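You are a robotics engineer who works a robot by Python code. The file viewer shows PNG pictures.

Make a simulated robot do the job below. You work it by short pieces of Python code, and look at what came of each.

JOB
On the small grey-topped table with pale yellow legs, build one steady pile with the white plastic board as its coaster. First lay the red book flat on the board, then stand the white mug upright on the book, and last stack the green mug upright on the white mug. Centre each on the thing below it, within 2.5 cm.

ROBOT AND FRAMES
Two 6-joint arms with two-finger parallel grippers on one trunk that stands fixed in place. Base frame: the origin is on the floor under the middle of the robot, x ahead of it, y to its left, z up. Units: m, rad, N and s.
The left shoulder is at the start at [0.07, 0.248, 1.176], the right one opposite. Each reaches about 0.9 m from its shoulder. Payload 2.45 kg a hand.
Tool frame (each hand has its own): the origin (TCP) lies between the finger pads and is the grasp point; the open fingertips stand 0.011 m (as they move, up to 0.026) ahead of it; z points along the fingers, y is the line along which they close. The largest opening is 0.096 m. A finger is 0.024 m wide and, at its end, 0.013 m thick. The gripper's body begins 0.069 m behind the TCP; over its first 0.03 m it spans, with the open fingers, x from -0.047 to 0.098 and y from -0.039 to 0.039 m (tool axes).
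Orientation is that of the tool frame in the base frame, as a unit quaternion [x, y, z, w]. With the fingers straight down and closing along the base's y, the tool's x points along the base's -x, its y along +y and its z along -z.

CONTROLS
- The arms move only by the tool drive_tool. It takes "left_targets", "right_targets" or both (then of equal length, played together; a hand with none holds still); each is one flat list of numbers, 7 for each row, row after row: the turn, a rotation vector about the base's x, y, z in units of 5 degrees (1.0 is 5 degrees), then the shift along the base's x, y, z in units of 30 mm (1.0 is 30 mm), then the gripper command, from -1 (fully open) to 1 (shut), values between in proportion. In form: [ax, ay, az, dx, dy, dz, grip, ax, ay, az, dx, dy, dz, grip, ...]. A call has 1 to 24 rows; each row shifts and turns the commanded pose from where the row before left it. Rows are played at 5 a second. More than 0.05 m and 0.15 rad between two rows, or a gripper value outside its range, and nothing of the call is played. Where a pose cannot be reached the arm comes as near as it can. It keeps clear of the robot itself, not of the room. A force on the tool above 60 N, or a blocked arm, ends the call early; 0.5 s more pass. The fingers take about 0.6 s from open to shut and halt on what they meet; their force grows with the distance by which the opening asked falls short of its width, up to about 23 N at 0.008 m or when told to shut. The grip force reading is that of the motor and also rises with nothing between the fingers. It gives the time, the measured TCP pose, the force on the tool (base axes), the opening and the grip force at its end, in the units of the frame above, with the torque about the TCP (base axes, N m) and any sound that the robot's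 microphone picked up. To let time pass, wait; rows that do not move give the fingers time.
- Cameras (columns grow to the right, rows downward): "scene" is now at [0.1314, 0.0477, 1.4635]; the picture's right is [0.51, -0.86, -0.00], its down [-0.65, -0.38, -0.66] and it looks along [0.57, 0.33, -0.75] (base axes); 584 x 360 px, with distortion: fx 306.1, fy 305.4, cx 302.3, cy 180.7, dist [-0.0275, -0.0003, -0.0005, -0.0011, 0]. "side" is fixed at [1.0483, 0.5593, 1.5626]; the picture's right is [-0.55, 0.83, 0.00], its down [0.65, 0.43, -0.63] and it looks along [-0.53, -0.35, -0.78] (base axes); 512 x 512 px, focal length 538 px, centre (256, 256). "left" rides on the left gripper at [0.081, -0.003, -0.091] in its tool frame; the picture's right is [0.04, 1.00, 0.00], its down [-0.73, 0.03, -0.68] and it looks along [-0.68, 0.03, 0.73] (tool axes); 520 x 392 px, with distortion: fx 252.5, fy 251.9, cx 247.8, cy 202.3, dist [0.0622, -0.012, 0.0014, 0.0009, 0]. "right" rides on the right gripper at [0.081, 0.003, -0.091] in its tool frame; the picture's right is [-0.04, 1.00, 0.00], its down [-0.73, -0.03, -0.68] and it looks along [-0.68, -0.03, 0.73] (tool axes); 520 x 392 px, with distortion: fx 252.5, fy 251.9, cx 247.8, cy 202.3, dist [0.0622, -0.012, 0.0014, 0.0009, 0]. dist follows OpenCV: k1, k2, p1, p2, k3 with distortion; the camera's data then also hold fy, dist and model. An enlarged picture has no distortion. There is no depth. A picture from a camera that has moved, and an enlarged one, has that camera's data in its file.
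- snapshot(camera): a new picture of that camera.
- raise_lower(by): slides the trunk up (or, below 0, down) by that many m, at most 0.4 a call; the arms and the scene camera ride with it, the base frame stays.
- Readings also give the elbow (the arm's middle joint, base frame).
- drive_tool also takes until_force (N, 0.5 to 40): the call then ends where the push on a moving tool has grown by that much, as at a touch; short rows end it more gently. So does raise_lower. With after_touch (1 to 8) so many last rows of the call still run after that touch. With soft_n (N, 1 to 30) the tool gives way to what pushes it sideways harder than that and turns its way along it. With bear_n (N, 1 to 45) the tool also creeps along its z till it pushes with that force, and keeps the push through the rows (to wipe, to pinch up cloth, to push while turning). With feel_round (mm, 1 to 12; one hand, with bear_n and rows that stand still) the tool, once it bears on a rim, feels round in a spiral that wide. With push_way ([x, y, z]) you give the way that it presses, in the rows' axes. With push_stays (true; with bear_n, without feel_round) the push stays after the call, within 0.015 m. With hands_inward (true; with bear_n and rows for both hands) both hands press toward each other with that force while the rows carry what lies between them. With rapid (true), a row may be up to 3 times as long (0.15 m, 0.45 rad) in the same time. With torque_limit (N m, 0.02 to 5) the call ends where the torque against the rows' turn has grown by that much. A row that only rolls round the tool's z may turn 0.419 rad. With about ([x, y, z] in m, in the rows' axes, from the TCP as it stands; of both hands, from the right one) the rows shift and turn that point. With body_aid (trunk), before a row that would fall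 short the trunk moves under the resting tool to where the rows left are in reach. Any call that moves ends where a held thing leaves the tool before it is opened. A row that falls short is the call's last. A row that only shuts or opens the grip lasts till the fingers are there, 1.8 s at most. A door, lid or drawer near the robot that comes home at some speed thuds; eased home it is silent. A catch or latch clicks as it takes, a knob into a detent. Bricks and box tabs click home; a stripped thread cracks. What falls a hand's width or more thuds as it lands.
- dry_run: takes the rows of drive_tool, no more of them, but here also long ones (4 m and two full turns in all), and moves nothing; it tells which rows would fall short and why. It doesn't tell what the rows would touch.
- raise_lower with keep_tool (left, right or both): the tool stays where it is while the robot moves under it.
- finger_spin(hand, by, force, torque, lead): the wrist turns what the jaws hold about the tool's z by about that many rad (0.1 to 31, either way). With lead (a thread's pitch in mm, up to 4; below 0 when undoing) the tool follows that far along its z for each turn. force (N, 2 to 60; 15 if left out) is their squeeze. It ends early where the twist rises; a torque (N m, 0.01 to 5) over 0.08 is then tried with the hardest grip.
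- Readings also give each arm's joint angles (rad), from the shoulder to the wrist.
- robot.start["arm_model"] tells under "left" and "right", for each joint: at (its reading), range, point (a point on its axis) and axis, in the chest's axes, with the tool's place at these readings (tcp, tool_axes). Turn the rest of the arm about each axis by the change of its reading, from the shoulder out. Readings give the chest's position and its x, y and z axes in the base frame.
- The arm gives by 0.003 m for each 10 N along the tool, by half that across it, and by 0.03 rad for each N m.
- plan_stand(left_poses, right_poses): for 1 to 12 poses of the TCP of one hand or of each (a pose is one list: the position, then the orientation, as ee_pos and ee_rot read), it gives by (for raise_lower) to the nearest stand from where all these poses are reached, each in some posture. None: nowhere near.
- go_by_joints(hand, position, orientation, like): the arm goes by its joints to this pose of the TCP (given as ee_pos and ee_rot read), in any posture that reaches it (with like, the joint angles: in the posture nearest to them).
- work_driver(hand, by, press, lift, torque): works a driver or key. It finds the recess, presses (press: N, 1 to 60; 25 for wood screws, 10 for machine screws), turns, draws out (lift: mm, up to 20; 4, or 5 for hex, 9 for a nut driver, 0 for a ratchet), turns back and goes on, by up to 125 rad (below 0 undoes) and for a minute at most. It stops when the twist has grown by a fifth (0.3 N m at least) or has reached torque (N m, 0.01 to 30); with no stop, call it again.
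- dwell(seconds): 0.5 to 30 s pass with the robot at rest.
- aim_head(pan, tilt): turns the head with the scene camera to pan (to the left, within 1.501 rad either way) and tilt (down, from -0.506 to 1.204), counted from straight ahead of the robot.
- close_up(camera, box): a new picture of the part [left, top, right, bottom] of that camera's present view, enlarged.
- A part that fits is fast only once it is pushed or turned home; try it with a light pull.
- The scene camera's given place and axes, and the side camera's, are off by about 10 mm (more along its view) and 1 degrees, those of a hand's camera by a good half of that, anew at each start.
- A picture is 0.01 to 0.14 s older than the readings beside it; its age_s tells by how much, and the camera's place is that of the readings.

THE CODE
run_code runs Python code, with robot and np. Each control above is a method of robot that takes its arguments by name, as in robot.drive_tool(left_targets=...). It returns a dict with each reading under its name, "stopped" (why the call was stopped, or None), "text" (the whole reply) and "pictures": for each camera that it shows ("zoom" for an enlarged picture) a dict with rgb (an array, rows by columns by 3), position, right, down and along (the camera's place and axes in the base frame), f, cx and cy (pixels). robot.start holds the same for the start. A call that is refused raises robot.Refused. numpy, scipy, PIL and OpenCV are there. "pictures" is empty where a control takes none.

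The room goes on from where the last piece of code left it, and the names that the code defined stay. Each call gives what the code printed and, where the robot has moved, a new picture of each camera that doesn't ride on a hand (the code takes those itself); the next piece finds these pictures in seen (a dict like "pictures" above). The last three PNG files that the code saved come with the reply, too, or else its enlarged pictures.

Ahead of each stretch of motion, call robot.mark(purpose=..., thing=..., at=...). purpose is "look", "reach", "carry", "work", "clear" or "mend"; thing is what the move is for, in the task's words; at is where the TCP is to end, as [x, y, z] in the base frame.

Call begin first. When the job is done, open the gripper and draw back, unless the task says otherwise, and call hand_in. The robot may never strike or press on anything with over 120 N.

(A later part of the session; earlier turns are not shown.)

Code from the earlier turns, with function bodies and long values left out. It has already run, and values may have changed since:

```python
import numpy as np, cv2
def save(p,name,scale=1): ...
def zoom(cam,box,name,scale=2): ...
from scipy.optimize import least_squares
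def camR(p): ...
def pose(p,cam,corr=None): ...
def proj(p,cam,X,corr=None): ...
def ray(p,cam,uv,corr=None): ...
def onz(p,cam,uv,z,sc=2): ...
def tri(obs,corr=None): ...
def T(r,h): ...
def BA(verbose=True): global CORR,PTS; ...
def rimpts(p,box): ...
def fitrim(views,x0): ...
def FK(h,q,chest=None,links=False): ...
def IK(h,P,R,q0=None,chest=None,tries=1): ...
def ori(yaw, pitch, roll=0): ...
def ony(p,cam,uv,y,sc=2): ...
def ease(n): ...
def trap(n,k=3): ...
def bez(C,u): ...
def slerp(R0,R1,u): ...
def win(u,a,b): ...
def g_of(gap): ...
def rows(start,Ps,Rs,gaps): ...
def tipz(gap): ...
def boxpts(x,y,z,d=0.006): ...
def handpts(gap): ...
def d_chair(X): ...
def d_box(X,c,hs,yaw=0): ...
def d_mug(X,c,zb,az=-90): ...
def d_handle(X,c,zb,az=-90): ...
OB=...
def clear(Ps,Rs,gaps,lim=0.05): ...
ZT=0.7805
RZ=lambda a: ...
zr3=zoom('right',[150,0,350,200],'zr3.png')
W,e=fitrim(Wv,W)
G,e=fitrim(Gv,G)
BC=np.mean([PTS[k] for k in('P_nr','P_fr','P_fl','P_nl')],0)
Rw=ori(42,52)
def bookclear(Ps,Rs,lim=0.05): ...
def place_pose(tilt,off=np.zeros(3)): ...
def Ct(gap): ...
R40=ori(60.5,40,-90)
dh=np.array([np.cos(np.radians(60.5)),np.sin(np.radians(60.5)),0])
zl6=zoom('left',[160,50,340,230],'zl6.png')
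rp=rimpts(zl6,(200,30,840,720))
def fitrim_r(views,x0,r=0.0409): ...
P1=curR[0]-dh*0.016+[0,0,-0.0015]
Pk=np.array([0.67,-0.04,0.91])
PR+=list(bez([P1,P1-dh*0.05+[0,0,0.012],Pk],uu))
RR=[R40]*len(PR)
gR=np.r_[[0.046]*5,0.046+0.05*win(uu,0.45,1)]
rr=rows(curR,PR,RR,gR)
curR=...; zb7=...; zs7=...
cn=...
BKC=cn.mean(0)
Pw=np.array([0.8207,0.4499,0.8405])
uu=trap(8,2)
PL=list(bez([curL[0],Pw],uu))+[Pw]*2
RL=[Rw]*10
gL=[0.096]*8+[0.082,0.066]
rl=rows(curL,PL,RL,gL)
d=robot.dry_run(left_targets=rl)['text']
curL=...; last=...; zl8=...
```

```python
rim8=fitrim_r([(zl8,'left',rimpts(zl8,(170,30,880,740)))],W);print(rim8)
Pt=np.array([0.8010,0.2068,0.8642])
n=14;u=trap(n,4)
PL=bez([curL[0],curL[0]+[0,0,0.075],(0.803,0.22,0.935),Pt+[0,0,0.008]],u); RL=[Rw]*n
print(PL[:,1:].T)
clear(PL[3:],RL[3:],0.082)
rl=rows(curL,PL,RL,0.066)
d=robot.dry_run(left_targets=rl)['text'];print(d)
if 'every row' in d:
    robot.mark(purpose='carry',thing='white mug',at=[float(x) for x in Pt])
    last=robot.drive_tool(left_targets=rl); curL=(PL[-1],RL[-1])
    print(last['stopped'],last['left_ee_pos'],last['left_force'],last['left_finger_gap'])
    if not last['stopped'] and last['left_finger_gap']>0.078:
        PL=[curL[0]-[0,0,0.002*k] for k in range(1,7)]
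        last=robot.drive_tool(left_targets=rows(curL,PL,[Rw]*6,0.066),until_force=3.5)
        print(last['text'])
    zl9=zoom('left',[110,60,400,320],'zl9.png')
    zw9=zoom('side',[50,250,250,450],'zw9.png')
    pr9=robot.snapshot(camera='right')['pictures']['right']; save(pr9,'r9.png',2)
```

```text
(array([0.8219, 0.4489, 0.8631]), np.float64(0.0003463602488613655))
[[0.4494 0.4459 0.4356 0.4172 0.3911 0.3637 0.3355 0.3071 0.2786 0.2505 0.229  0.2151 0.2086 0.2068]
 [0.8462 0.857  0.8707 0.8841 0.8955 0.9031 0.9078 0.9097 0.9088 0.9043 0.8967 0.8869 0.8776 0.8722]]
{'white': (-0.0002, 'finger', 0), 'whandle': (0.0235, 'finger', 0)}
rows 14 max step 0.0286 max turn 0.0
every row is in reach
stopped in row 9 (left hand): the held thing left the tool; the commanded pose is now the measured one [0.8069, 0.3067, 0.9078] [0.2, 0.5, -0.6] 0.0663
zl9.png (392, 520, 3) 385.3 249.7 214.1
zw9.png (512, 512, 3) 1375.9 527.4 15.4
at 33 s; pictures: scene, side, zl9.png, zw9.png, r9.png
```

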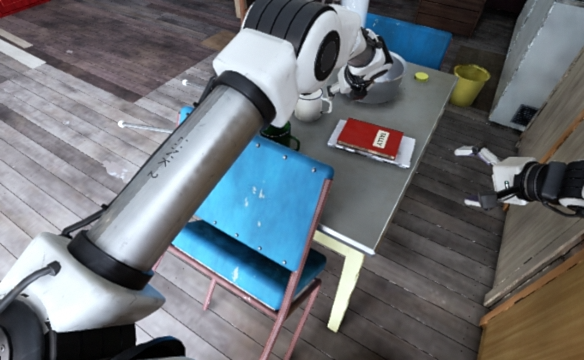

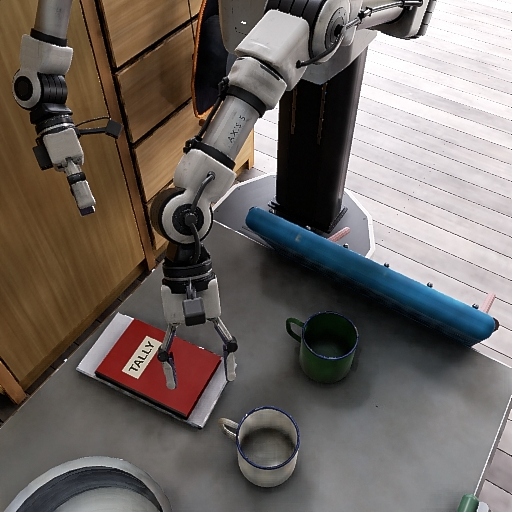

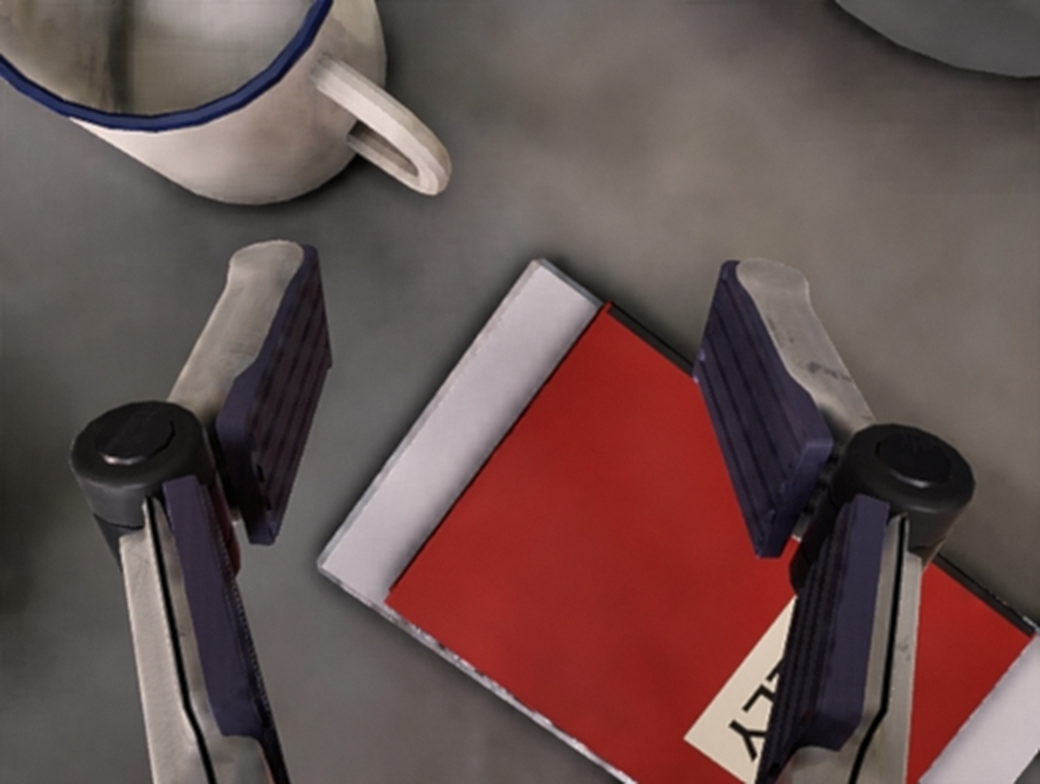

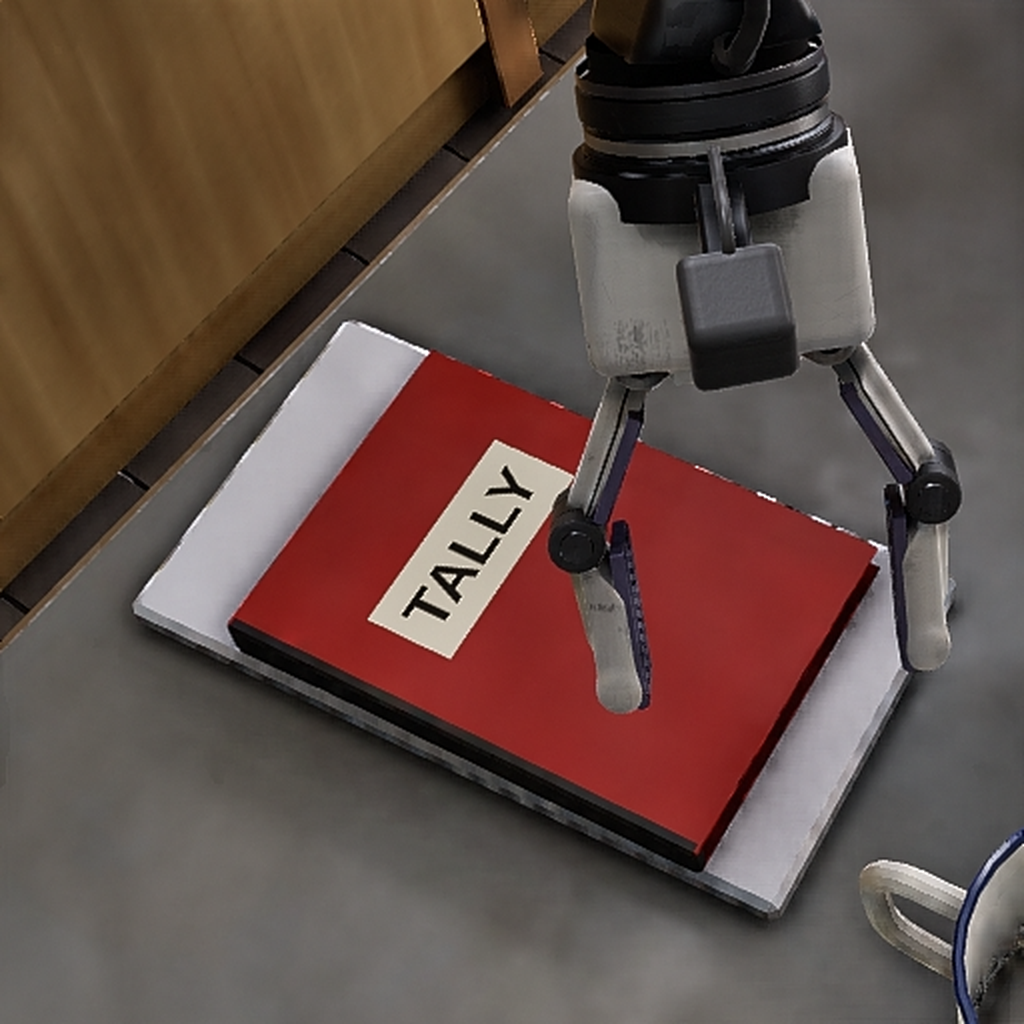

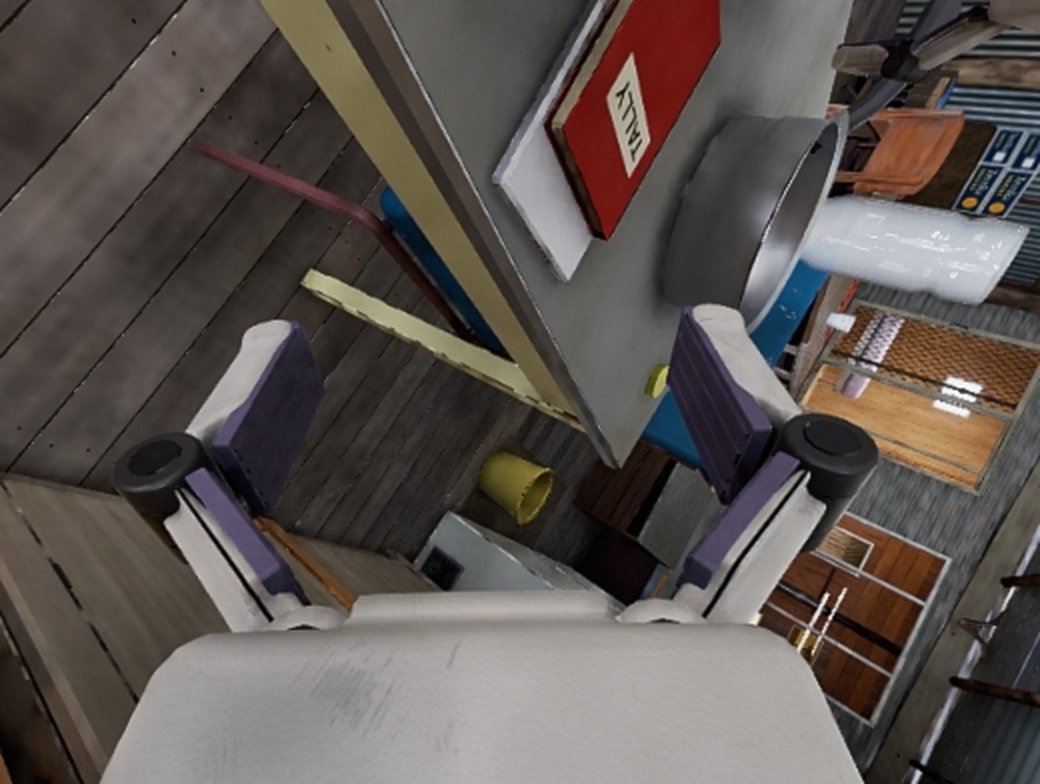

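```python
print(last['text'])
print(np.array(rl).reshape(-1,7))
zw10=zoom('side',[210,392,315,497],'zw10.png')
zs10=zoom('scene',[275,75,355,135],'zs10.png')
zl10=zoom('left',[0,0,260,160],'zl10.png')
```

```text
time: 32.7
left_ee_pos: [0.8069, 0.3067, 0.9078]
left_ee_rot: [0.882, 0.342, 0.302, -0.116]
left_force: [0.2, 0.5, -0.6]
left_ft_torque: [0.0, 0.01, -0.02]
left_finger_gap: 0.0663
left_finger_force: 0.0
left_joint angles: [1.981, -0.047, 0.0, 0.958, -0.744, -0.654, -1.838]
left_elbow: [0.4253, 0.2304, 1.2135]
right_ee_pos: [0.669, -0.0413, 0.9101]
right_ee_rot: [0.231, 0.876, 0.409, 0.107]
right_force: [0.6, 0.0, -0.8]
right_ft_torque: [0.02, -0.03, -0.01]
right_finger_gap: 0.0959
right_finger_force: 0.1
right_joint angles: [2.208, -0.175, 0.0, 1.609, 1.674, -0.738, -0.756]
right_elbow: [0.387, -0.1801, 1.2857]
left joints allow a turn about the tool's z of: [1.047, -4.887]
trunk travel left (down, up): [-0.575, 0.265]
chest position: [0.0052, 0.0004, 1.0907]
chest axes: [[1.0, 0.0001, -0.005], [-0.0001, 1.0, -0.0006], [0.005, 0.0006, 1.0]]
head pan, tilt: [0.531, 0.85]
stopped in row 9 (left hand): the held thing left the tool; the commanded pose is now the measured one
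[[ 0.      0.      0.     -0.0012 -0.0151  0.1899 -0.375 ]
 [ 0.      0.      0.     -0.0091 -0.1178  0.3611 -0.375 ]
 [ 0.      0.      0.     -0.0265 -0.3424  0.4542 -0.375 ]
 [ 0.      0.      0.     -0.0476 -0.614   0.4466 -0.375 ]
 [ 0.      0.      0.     -0.0676 -0.8691  0.3833 -0.375 ]
 [ 0.      0.      0.     -0.0717 -0.9159  0.2533 -0.375 ]
 [ 0.      0.      0.     -0.0738 -0.9377  0.1542 -0.375 ]
 [ 0.      0.      0.     -0.0752 -0.948   0.065  -0.375 ]
 [ 0.      0.      0.     -0.0762 -0.9495 -0.0296 -0.375 ]
 [ 0.      0.      0.     -0.0767 -0.9375 -0.1504 -0.375 ]
 [ 0.      0.      0.     -0.0603 -0.715  -0.2543 -0.375 ]
 [ 0.      0.      0.     -0.0416 -0.4658 -0.3251 -0.375 ]
 [ 0.      0.      0.     -0.0218 -0.217  -0.3104 -0.375 ]
 [ 0.      0.      0.     -0.0074 -0.0587 -0.1809 -0.375 ]]
zw10.png (512, 512, 3) 2620.8 224.3 -663.2
zs10.png (359, 584, 3) 1816.3 215.7 631.2
zl10.png (392, 520, 3) 526.2 494.5 412.7
at 33 s; pictures: zw10.png, zs10.png, zl10.png
```

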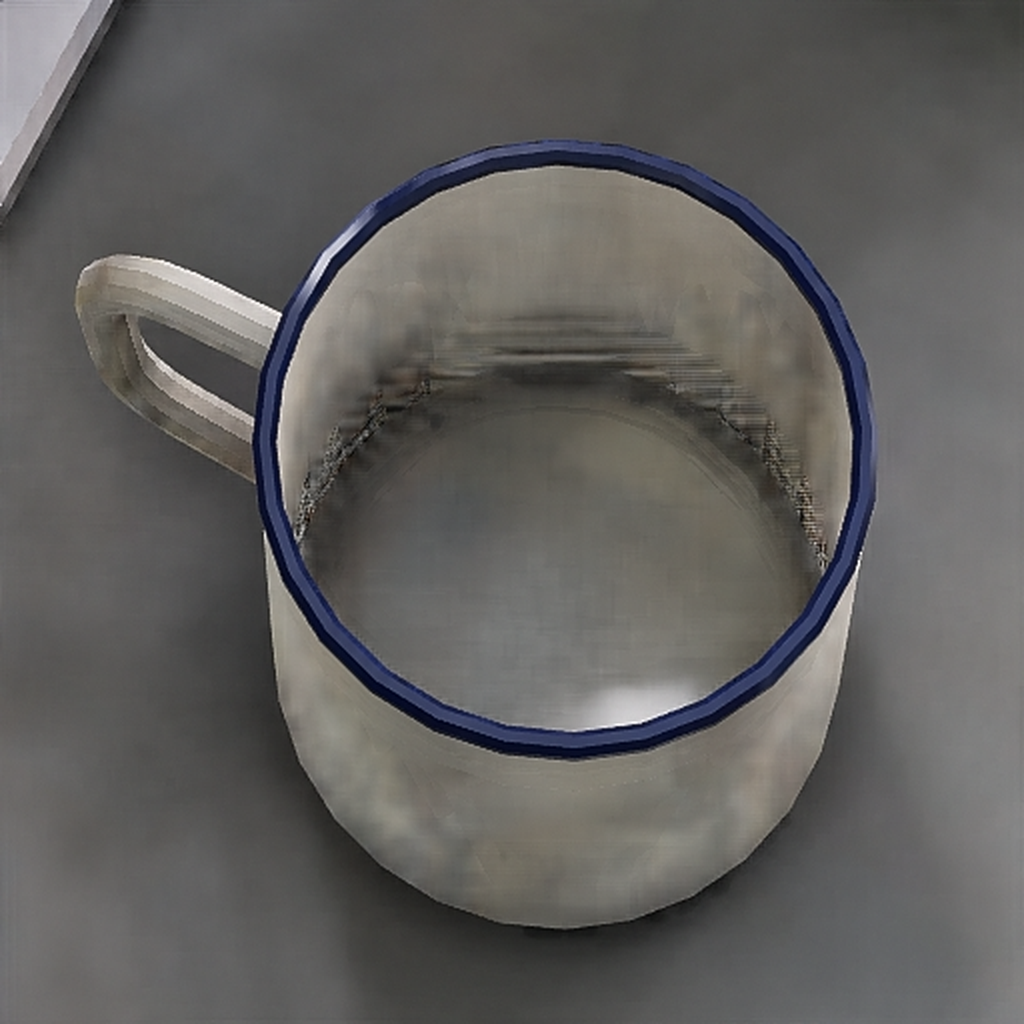

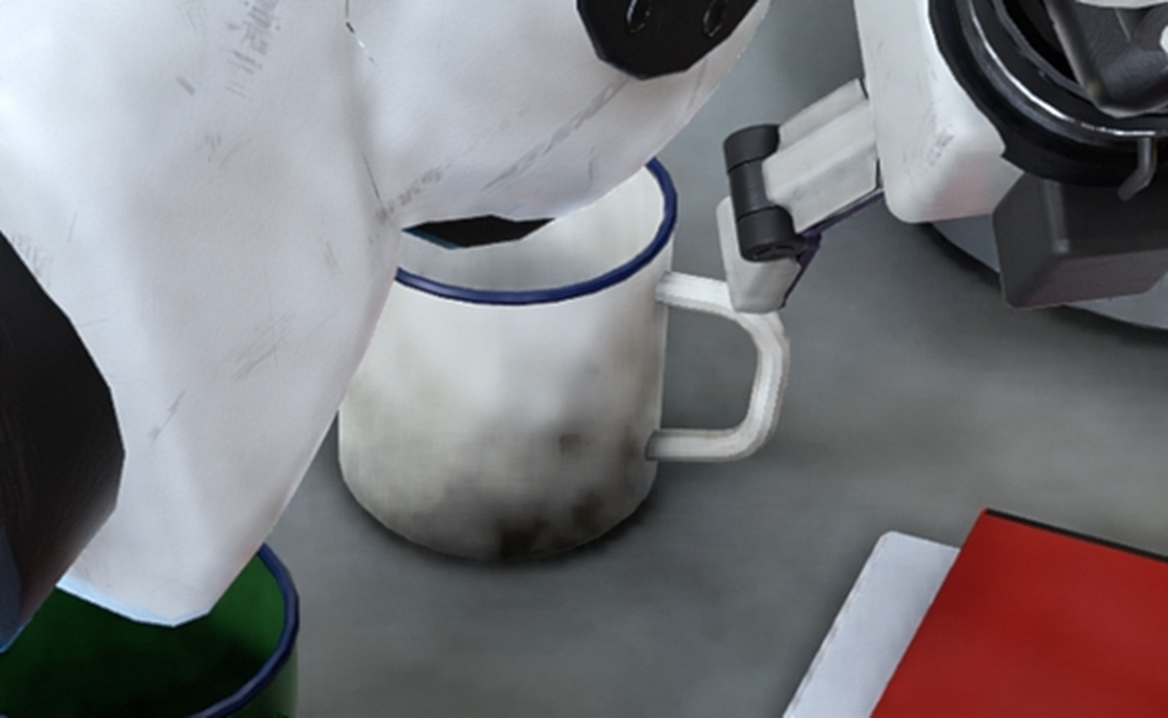

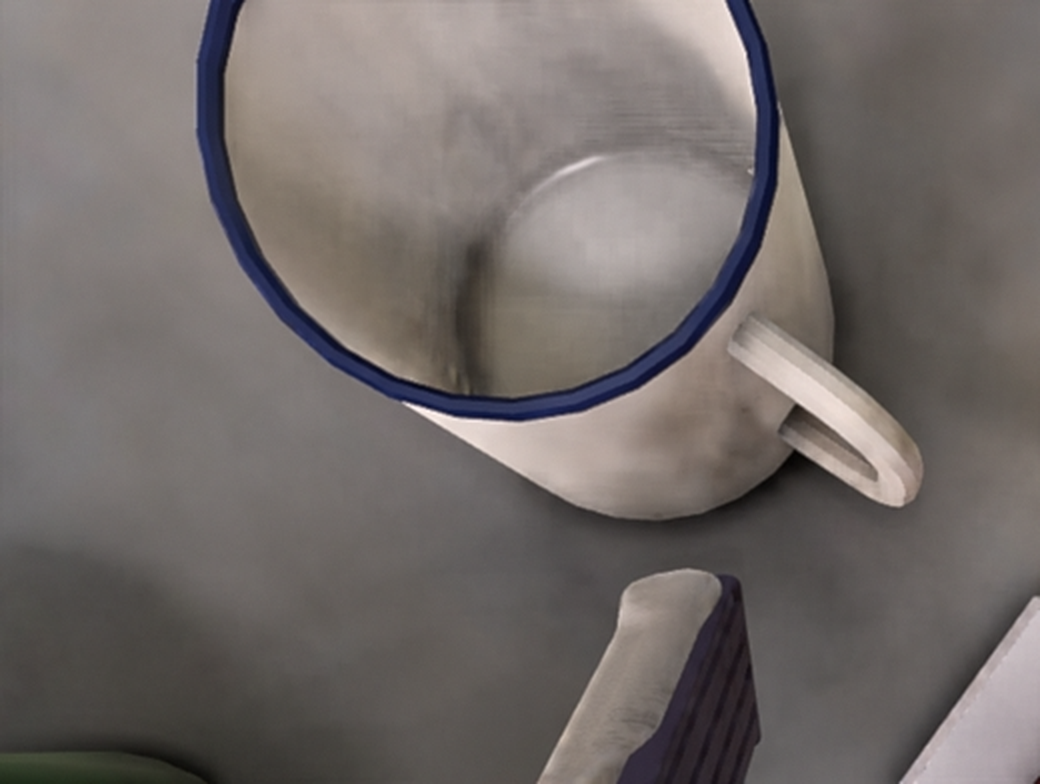

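```python
v1=(zw10,'side',rimpts(zw10,(230,120,900,780)));v2=(zl10,'left',rimpts(zl10,(180,0,800,440)))
print(fitrim_r([v1],W),fitrim_r([v2],W));W2,e=fitrim_r([v1,v2],W);print(W2,e)
hh=tri([(zw10,'side',(105,280)),(zl10,'left',(880,470))]);haz=np.degrees(np.arctan2(hh[1]-W2[1],hh[0]-W2[0]));print(hh,haz)
OB['white']=lambda X:d_mug(X,W2[:2],ZT);OB['whandle']=lambda X:d_handle(X,W2[:2],ZT,haz)
for yw,pt in[(48,50),(50,50),(52,48),(54,46),(56,44)]:
  for z in(0.84,0.835):
    R=ori(yw,pt);P=np.r_[W2[:2],z];q,e=IK('left',P,R,last['left_joint angles'],1.0907);print(yw,pt,z,q.round(2),round(e,4),end=' ');clear([P,P],[R,R],[0.096,0.082],0.02)
```

```text
(array([0.8237, 0.4246, 0.8611]), np.float64(0.00028756393557814627)) (array([0.8228, 0.4256, 0.8599]), np.float64(0.00036597294149127096))
[0.8233 0.4249 0.861 ] 0.00033886929252811105
[0.8314 0.3538 0.8375] -83.52329366321193
48 50 0.84 [ 1.73  0.12  0.    0.66 -0.79 -0.67 -1.89] 0.0 {'white': (-0.0015, 'finger', 1), 'whandle': (0.0028, 'knuckle', 1)}
48 50 0.835 [ 1.72  0.12  0.    0.65 -0.79 -0.67 -1.89] 0.0 {'white': (-0.0015, 'finger', 1), 'whandle': (0.0026, 'knuckle', 1)}
50 50 0.84 [ 1.72  0.11  0.    0.62 -0.78 -0.71 -1.88] 0.0 {'white': (-0.0015, 'finger', 1), 'whandle': (0.0046, 'knuckle', 1)}
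50 50 0.835 [ 1.7   0.11  0.    0.61 -0.78 -0.71 -1.88] 0.0 {'white': (-0.0015, 'finger', 1), 'whandle': (0.0027, 'knuckle', 1)}
52 48 0.84 [ 1.71  0.1   0.    0.62 -0.84 -0.72 -1.79] 0.0 {'white': (-0.0014, 'finger', 1), 'whandle': (0.006, 'knuckle', 1)}
52 48 0.835 [ 1.7   0.1   0.    0.61 -0.84 -0.72 -1.79] 0.0 {'white': (-0.0014, 'finger', 1), 'whandle': (0.0024, 'knuckle', 1)}
54 46 0.84 [ 1.69  0.09  0.    0.6  -0.9  -0.75 -1.71] 0.0 {'white': (-0.0015, 'finger', 1), 'whandle': (0.0062, 'knuckle', 1)}
54 46 0.835 [ 1.68  0.09  0.    0.59 -0.9  -0.74 -1.71] 0.0 {'white': (-0.0015, 'finger', 1), 'whandle': (0.0035, 'knuckle', 1)}
56 44 0.84 [ 1.68  0.08  0.    0.58 -0.95 -0.78 -1.64] 0.0 {'white': (-0.0015, 'finger', 1), 'whandle': (0.0064, 'knuckle', 1)}
56 44 0.835 [ 1.67  0.08  0.    0.57 -0.95 -0.77 -1.64] 0.0 {'white': (-0.0015, 'finger', 1), 'whandle': (0.0052, 'knuckle', 1)}
at 33 s; pictures: none, as the robot has not moved
```

```python
curL=T(last,'left')
Rw=ori(55,45); Pw=np.r_[W2[:2],0.839]
n=12;u=trap(n,4)
PL=list(bez([curL[0],Pw-0.045*Rw[:,2]+[0,0,0.05],Pw-0.03*Rw[:,2]+[0,0,0.02],Pw],u))+[Pw]*2; RL=slerp(curL[1],Rw,win(u,0,0.55))+[Rw]*2; gL=np.r_[0.076,0.086,[0.096]*10,0.082,0.0]
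for i in range(2,14,1): clear([PL[i]],[RL[i]],max(gL[i],0.082),0.02)
rl=rows(curL,PL,RL,gL)
d=robot.dry_run(left_targets=rl)['text'];print(d)
if 'every row' in d:
    robot.mark(purpose='mend',thing='white mug',at=[float(x) for x in Pw])
    last=robot.drive_tool(left_targets=rl); curL=(PL[-1],RL[-1])
    def brief(r,h='left'): print('\n'.join(l for l in r['text'].split('\n') if l.startswith(h+'_') and 'elbow' not in l and 'joint' not in l or not l.startswith(('left','right','chest','head','trunk'))))
    brief(last)
    zl11=zoom('left',[110,60,400,320],'zl11.png')
    if not last['stopped'] and last['left_finger_gap']>0.078:
        PL=[Pw+[0,0,0.012*x] for x in np.r_[trap(4,1),1,1,1]]
        last=robot.drive_tool(left_targets=rows(curL,PL,[Rw]*7,0.0)); curL=(PL[-1],Rw)
        brief(last)
        zl12=zoom('left',[110,60,400,320],'zl12.png')
        zs12=zoom('scene',[275,75,355,135],'zs12.png')
```

```text
{}
{}
{}
{}
{'white': (0.0137, 'finger', 0)}
{'white': (0.0057, 'finger', 0), 'whandle': (0.0192, 'finger', 0)}
{'white': (0.0052, 'finger', 0), 'whandle': (0.0152, 'finger', 0)}
{'white': (0.0055, 'finger', 0), 'whandle': (0.0122, 'finger', 0)}
{'white': (0.0055, 'finger', 0), 'whandle': (0.0108, 'finger', 0)}
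{'white': (0.0055, 'finger', 0), 'whandle': (0.0103, 'knuckle', 0)}
{'white': (-0.0015, 'finger', 0), 'whandle': (0.0056, 'knuckle', 0)}
{'white': (-0.0015, 'finger', 0), 'whandle': (0.0056, 'knuckle', 0)}
rows 14 max step 0.0195 max turn 0.058
every row is in reach
time: 36.6
left_ee_pos: [0.8251, 0.4233, 0.84]
left_ee_rot: [0.821, 0.424, 0.341, -0.175]
left_force: [0.2, 0.2, 1.8]
left_mean force: [0.48, 0.12, 1.33]
left_ft_torque: [0.0, -0.01, 0.0]
left_finger_gap: 0.0809
left_finger_force: 22.5
zl11.png (392, 520, 3) 385.3 249.7 214.1
rows 7 max step 0.004 max turn 0.0
time: 38.5
left_ee_pos: [0.8251, 0.4259, 0.8516]
left_ee_rot: [0.82, 0.425, 0.34, -0.176]
left_force: [-0.9, 0.1, -0.7]
left_mean force: [-0.01, -0.13, -1.43]
left_ft_torque: [0.0, 0.02, 0.0]
left_finger_gap: 0.0809
left_finger_force: 22.3
zl12.png (392, 520, 3) 385.3 249.7 214.1
zs12.png (359, 584, 3) 1816.3 215.7 631.2
at 39 s; pictures: scene, side, zl11.png, zl12.png, zs12.png
```

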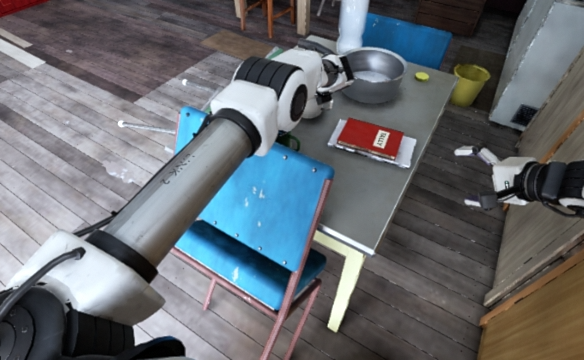

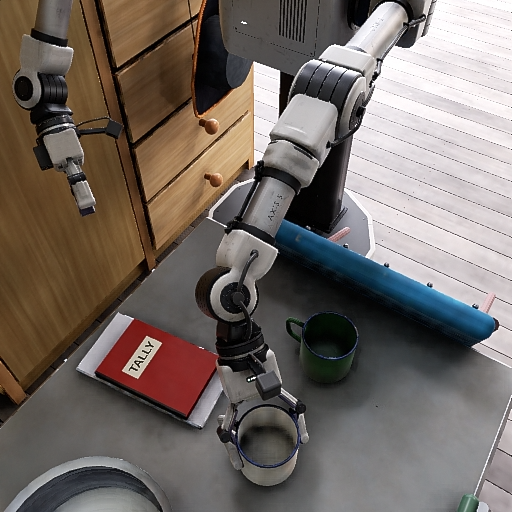

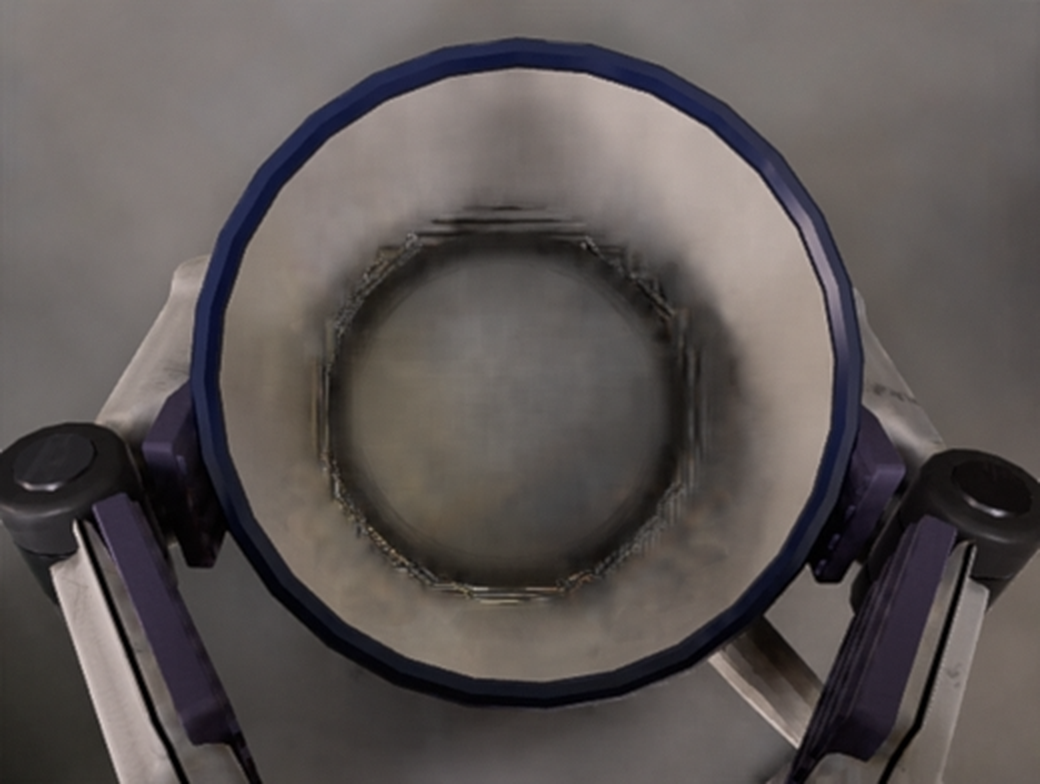

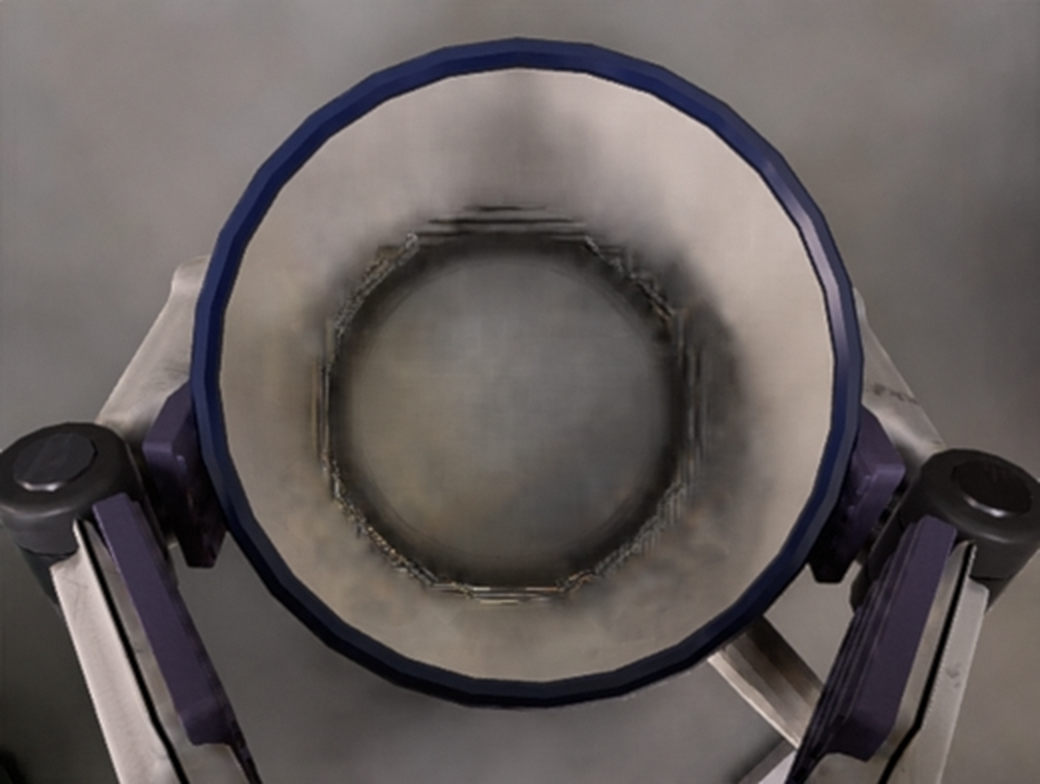

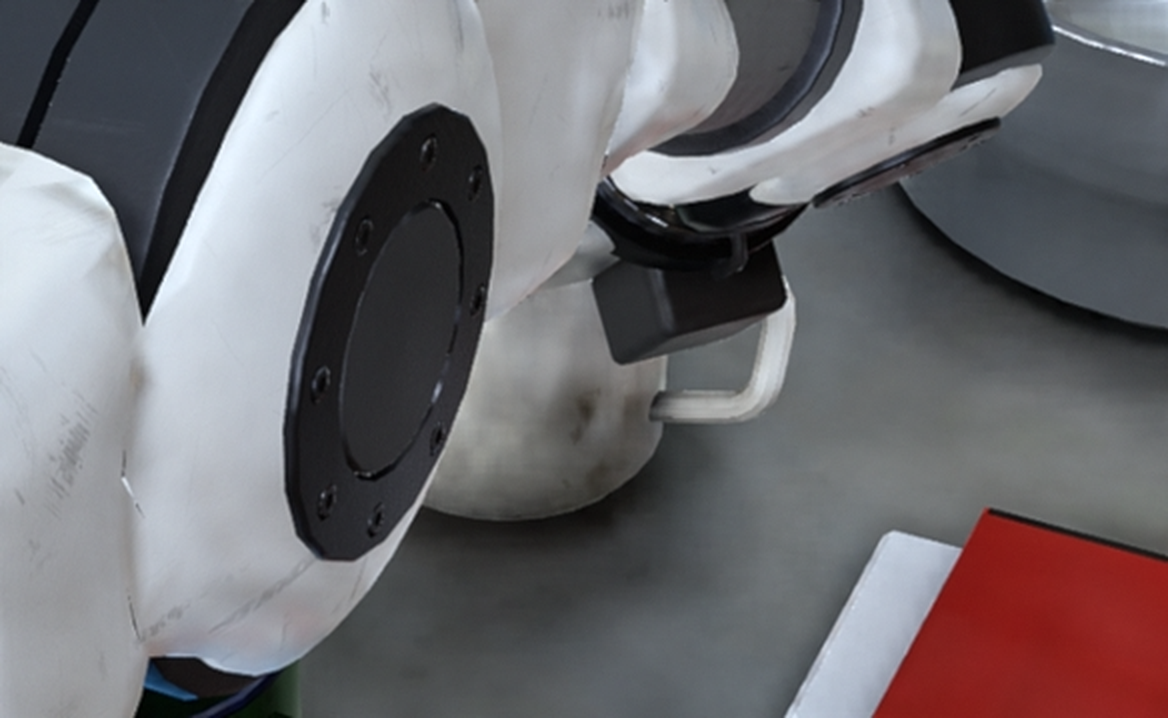

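```python
rim12=fitrim_r([(zl12,'left',rimpts(zl12,(170,20,880,720)))],W2+[0,0,0.012])[0]
mo=Rw.T@(rim12-np.array(last['left_ee_pos']));print(rim12,Rw@mo)
Rw2=ori(45,45)
Pt=np.array([0.8010,0.2070,0.839+0.0236]);Pt[:2]-=(Rw2@mo)[:2]+[0.001,0]
n=17;u=trap(n,4)
PL=bez([curL[0],curL[0]+[0,-0.015,0.04],(0.805,0.26,0.885),Pt+[0,0.005,0.022],Pt+[0,0,0.007]],u); RL=slerp(Rw,Rw2,u)
print(PL[:,1],PL[:,2]-0.839+ZT)
rl=rows(curL,PL,RL,0.0)
d=robot.dry_run(left_targets=rl)['text'];print(d)
if 'every row' in d:
    robot.mark(purpose='carry',thing='white mug',at=[float(x) for x in Pt])
    last=robot.drive_tool(left_targets=rl); curL=(PL[-1],RL[-1])
    brief(last)
    if not last['stopped'] and last['left_finger_gap']>0.078:
        PL=[curL[0]-[0,0,0.0015*k] for k in range(1,9)]
        last=robot.drive_tool(left_targets=rows(curL,PL,[Rw2]*8,0.0),until_force=3.0)
        brief(last)
    zl13=zoom('left',[110,60,400,320],'zl13.png')
    zw13=zoom('side',[50,250,250,450],'zw13.png')
    zr13=zoom('right',[230,0,470,150],'zr13.png')
```

```text
[0.8265 0.4248 0.8724] [ 0.0014 -0.0011  0.0208]
[0.4233 0.4187 0.41   0.397  0.38   0.3627 0.3453 0.3278 0.3102 0.2927 0.2751 0.2576 0.2401 0.2262 0.2161 0.2101 0.2083] [0.7957 0.801  0.8069 0.8123 0.8168 0.8199 0.8221 0.8235 0.8244 0.8248 0.8247 0.8241 0.8227 0.8206 0.8178 0.8141 0.8111]
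rows 17 max step 0.0177 max turn 0.013
every row is in reach
time: 43.0
left_ee_pos: [0.8001, 0.2082, 0.8698]
left_ee_rot: [0.853, 0.354, 0.353, -0.147]
left_force: [-0.8, -0.5, -1.3]
left_ft_torque: [0.0, 0.02, -0.03]
left_finger_gap: 0.0809
left_finger_force: 22.4
rows 8 max step 0.0015 max turn 0.0
time: 44.7
left_ee_pos: [0.7995, 0.2089, 0.8642]
left_ee_rot: [0.854, 0.353, 0.354, -0.147]
left_force: [-1.0, 1.1, 0.3]
left_ft_torque: [-0.04, -0.02, 0.0]
left_finger_gap: 0.0809
left_finger_force: 22.9
stopped in row 6 (left hand): the force on the tool changed by as much as was asked; the commanded pose now lies on the row's line, as far along as the tool got
zl13.png (392, 520, 3) 385.3 249.7 214.1
zw13.png (512, 512, 3) 1375.9 527.4 15.4
zr13.png (392, 520, 3) 568.3 39.9 445.8
at 45 s; pictures: scene, side, zl13.png, zw13.png, zr13.png
```

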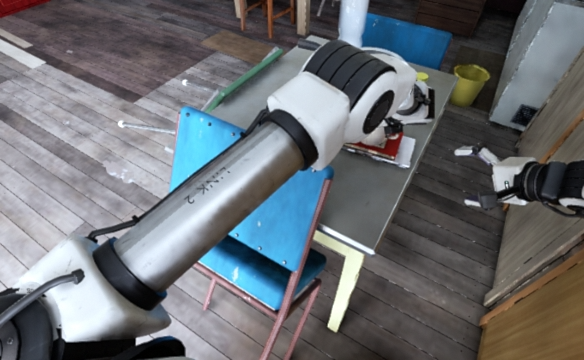

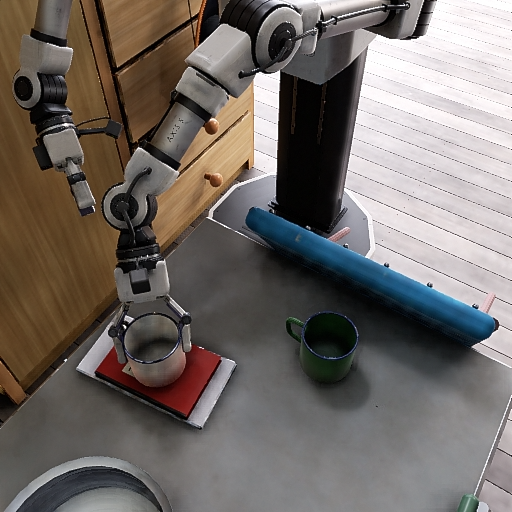

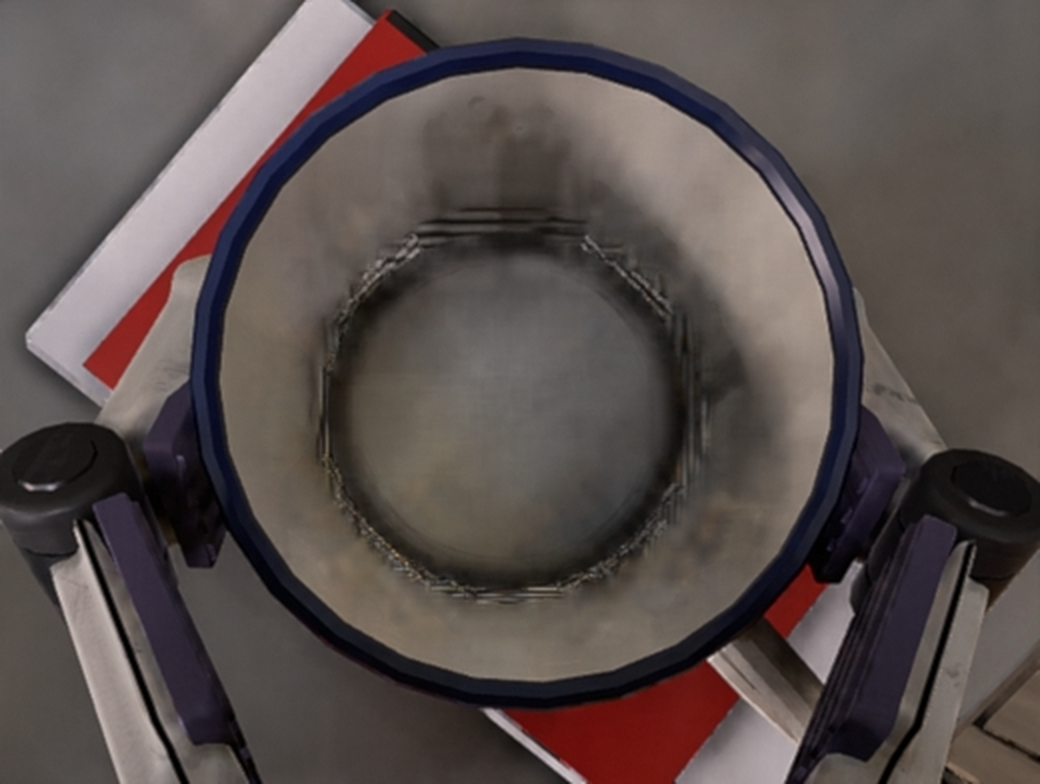

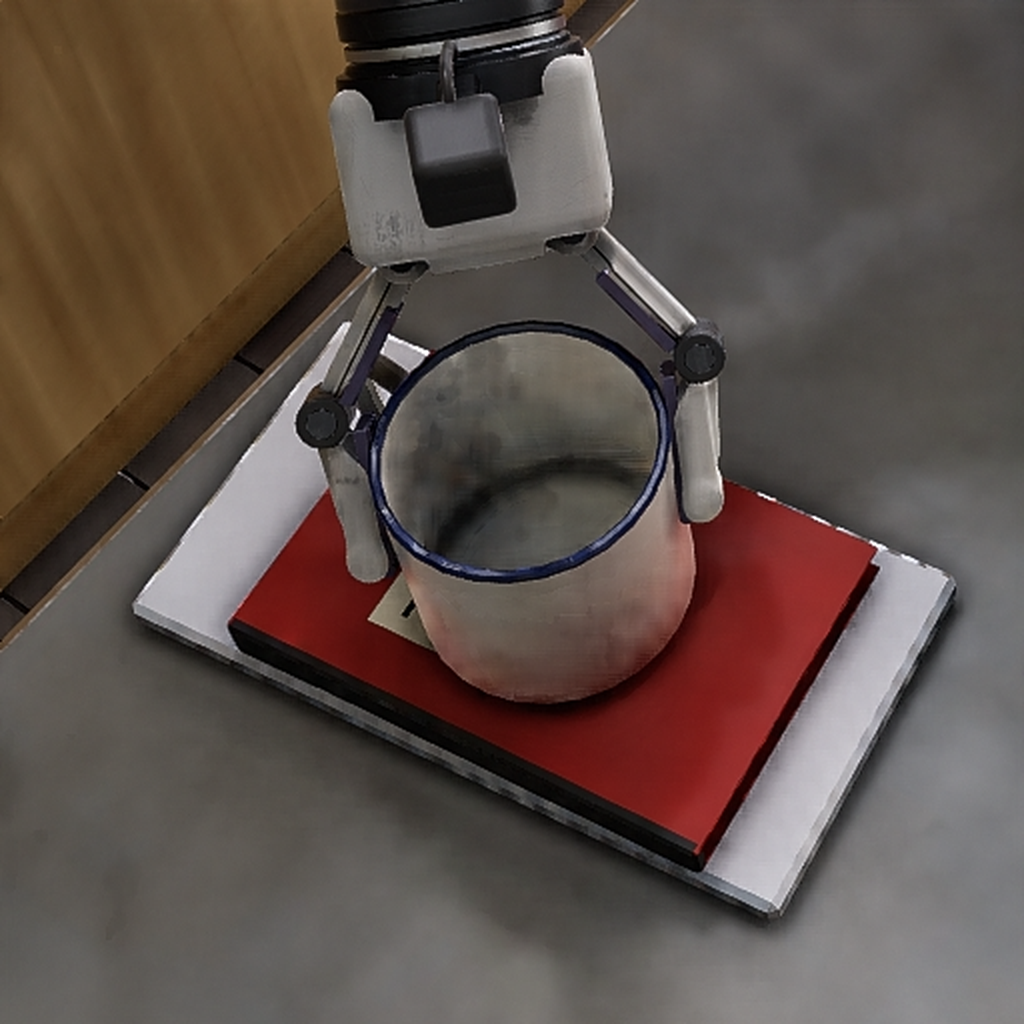

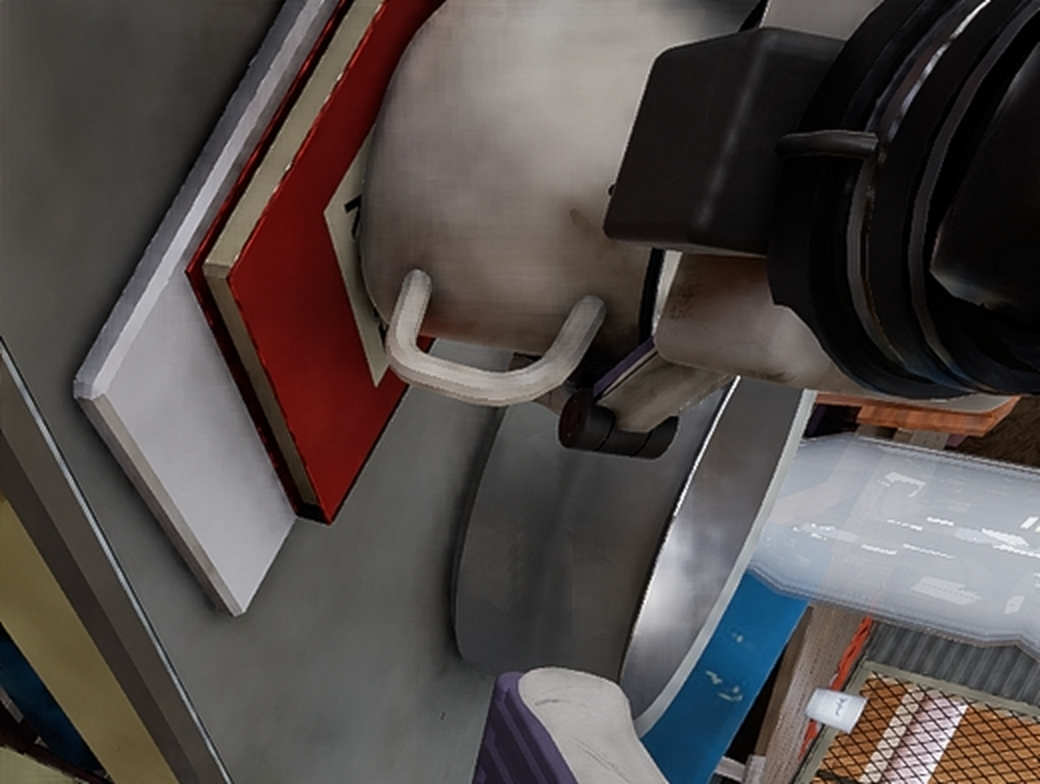

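```python
st13=last
W3,e=fitrim_r([(zw13,'side',rimpts(zw13,(370,310,672,590)))],[0.80,0.207,0.885]);print(W3,e)
W3h=np.array([0.7998,0.2085,0.8638])+Rw2@mo;print(W3h)
ZK=0.8042
OB['white']=lambda X:d_mug(X,W3h[:2],ZK);OB['whandle']=lambda X:d_handle(X,W3h[:2],ZK,haz-10)
OB['book']=lambda X:d_box(X,np.r_[BKC[:2],0.797],np.array([0.056,0.083,0.007]),8)
curL=(np.array([0.7998,0.2085,0.8638]),Rw2)
Rg=ori(92,52);Pg=np.r_[G[:2],0.8392];Pg0=Pg-0.04*Rg[:,2]+[0,0,0.02]
n=15;u=trap(n,4)
p0=curL[0]
PL=[p0]*2+list(bez([p0,p0-0.07*Rw2[:,2]+[0,0,0.04],(0.69,0.22,0.96),Pg0-0.05*Rg[:,2]+[0,0,0.01],Pg0],u)); RL=[Rw2]*2+slerp(Rw2,Rg,win(u,0.16,0.75)); gL=np.r_[0.085,[0.096]*(n+1)]
for i in range(1,len(PL)): print(PL[i],end=' ');clear([PL[i]],[RL[i]],gL[i],0.04)
clear(bez([Pg0,Pg],np.linspace(0,1,8)),[Rg]*8,0.096)
rl=rows(curL,PL,RL,gL)
print(robot.dry_run(left_targets=rl)['text'])
```

```text
[0.8004 0.2093 0.8871] 0.0008058069957421717
[0.801  0.2072 0.8846]
[0.7998 0.2085 0.8638] {'white': (0.0038, 'finger', 0), 'whandle': (0.0099, 'knuckle', 0)}
[0.7977 0.2066 0.8689] {'white': (0.0036, 'finger', 0), 'whandle': (0.0098, 'finger', 0)}
[0.7929 0.2031 0.8792] {'white': (0.0027, 'finger', 0), 'whandle': (0.0116, 'finger', 0)}
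[0.7842 0.1996 0.8941] {'white': (0.0001, 'finger', 0), 'whandle': (0.0128, 'finger', 0)}
[0.7694 0.1991 0.9124] {'white': (0.009, 'finger', 0), 'whandle': (0.02, 'finger', 0)}
[0.7475 0.2077 0.9297] {'white': (0.0266, 'finger', 0), 'whandle': (0.0379, 'finger', 0)}
[0.7257 0.2249 0.9392] {'white': (0.0364, 'finger', 0)}
[0.7064 0.2468 0.9428] {}
[0.6898 0.2711 0.9423] {}
[0.6754 0.2966 0.9387] {}
[0.6632 0.3226 0.9326] {}
[0.653  0.3487 0.9235] {'chair': (0.0295, 'knuckle', 0)}
[0.6465 0.3691 0.9136] {'chair': (0.0197, 'knuckle', 0)}
[0.643  0.3833 0.9037] {'chair': (0.0142, 'knuckle', 0), 'green': (0.0304, 'finger', 0)}
[0.6416 0.3916 0.8955] {'chair': (0.0124, 'knuckle', 0), 'green': (0.0215, 'finger', 0)}
[0.6413 0.3951 0.8907] {'chair': (0.0119, 'knuckle', 0), 'green': (0.0169, 'finger', 0)}
{'chair': (0.0114, 'knuckle', 1), 'table': (0.043, 'finger', 7), 'green': (0.0055, 'finger', 4), 'ghandle': (0.0183, 'body', 7)}
rows 17 max step 0.0295 max turn 0.128
every row is in reach
at 45 s; pictures: scene, side
```

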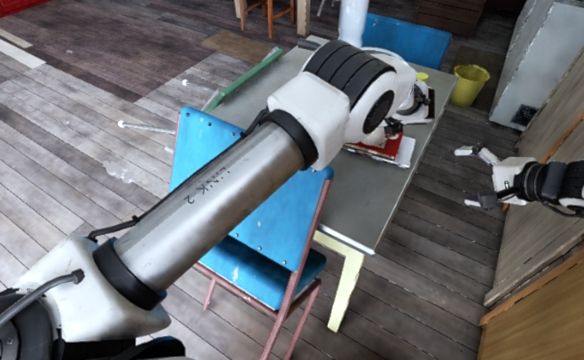

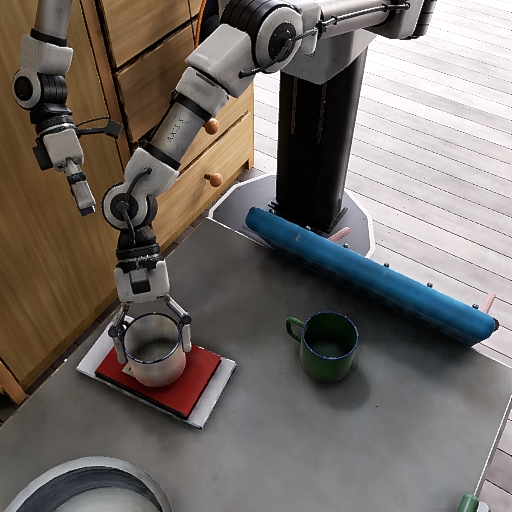

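```python
print('chair front',ony(zr3,'right',[(690,203)],0.605),ony(zr3,'right',[(870,160)],0.22))
def resample(B,u):
    B=np.array(B);L=np.r_[0,np.cumsum(np.linalg.norm(np.diff(B,axis=0),axis=1))]
    return np.stack([np.interp(u*L[-1],L,B[:,k]) for k in range(3)],1)
lin=np.linspace(0,1,100)
OB['white']=lambda X:d_mug(X,p0[:2],ZK);OB['whandle']=lambda X:d_handle(X,p0[:2],ZK,haz-10)
Rg=ori(100,50);Pg=np.r_[G[:2],0.8392];Pg0=Pg-0.05*Rg[:,2]+[0,0,0.01]
ex=-0.04*Rw2[:,2]+[0,0,0.015]
B=np.vstack([bez([p0,p0+ex],lin),bez([p0+ex,p0+1.8*ex,(0.69,0.23,0.95),Pg0-0.05*Rg[:,2]+[0,0,0.005],Pg0],lin)])
n=16;u=trap(n,4)
PL=[p0]*2+list(resample(B,u)); RL=[Rw2]*2+slerp(Rw2,Rg,win(u,0.17,0.8)); gL=np.r_[0.085,[0.096]*(n+1)]
for i in range(1,len(PL)): print(PL[i],end=' ');clear([PL[i]],[RL[i]],gL[i],0.04)
clear(bez([Pg0,Pg],np.linspace(0,1,8)),[Rg]*8,0.096)
RH=np.vstack(list(handpts(0.096).values()))@curR[1].T+curR[0]
from scipy.spatial import cKDTree
tr=cKDTree(RH);print('to right hand',min(tr.query(np.vstack(list(handpts(0.096).values()))@R.T+P)[0].min() for P,R in zip(PL,RL)))
rl=rows(curL,PL,RL,gL)
print(robot.dry_run(left_targets=rl)['text'])
```

```text
chair front [0.5532 0.605  0.8966] [0.551  0.22   0.9013]
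[0.7998 0.2085 0.8638] {'white': (0.0055, 'finger', 0), 'whandle': (0.0111, 'knuckle', 0)}
[0.7977 0.2064 0.8684] {'white': (0.0055, 'finger', 0), 'whandle': (0.0106, 'finger', 0)}
[0.7935 0.2022 0.8775] {'white': (0.0055, 'finger', 0), 'whandle': (0.0124, 'finger', 0)}
[0.7872 0.1959 0.8911] {'white': (0.0059, 'finger', 0), 'whandle': (0.0148, 'finger', 0)}
[0.7786 0.1876 0.9093] {'white': (0.0154, 'finger', 0), 'whandle': (0.02, 'finger', 0)}
[0.7594 0.1908 0.9267] {'white': (0.0242, 'finger', 0), 'whandle': (0.0345, 'finger', 0)}
[0.739  0.2069 0.9342] {'white': (0.0312, 'finger', 0)}
[0.721  0.2271 0.937 ] {'white': (0.034, 'finger', 0)}
[0.7052 0.2492 0.9369] {'white': (0.0341, 'finger', 0)}
[0.6911 0.2723 0.9347] {}
[0.6787 0.2962 0.9307] {}
[0.6678 0.3204 0.9247] {}
[0.6585 0.3445 0.9164] {'chair': (0.0356, 'finger', 0)}
[0.6523 0.3634 0.9075] {'chair': (0.0284, 'knuckle', 0)}
[0.6486 0.3767 0.8989] {'chair': (0.0231, 'knuckle', 0), 'green': (0.0304, 'finger', 0)}
[0.6467 0.3846 0.8917] {'chair': (0.0198, 'knuckle', 0), 'green': (0.0221, 'finger', 0)}
[0.6461 0.388  0.8875] {'chair': (0.0185, 'knuckle', 0), 'green': (0.0182, 'finger', 0)}
{'chair': (0.0176, 'knuckle', 1), 'table': (0.0429, 'finger', 7), 'green': (0.0055, 'finger', 4), 'ghandle': (0.0165, 'body', 7)}
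to right hand 0.06561981404904163
rows 18 max step 0.0272 max turn 0.127
every row is in reach
at 45 s; pictures: scene, side
```

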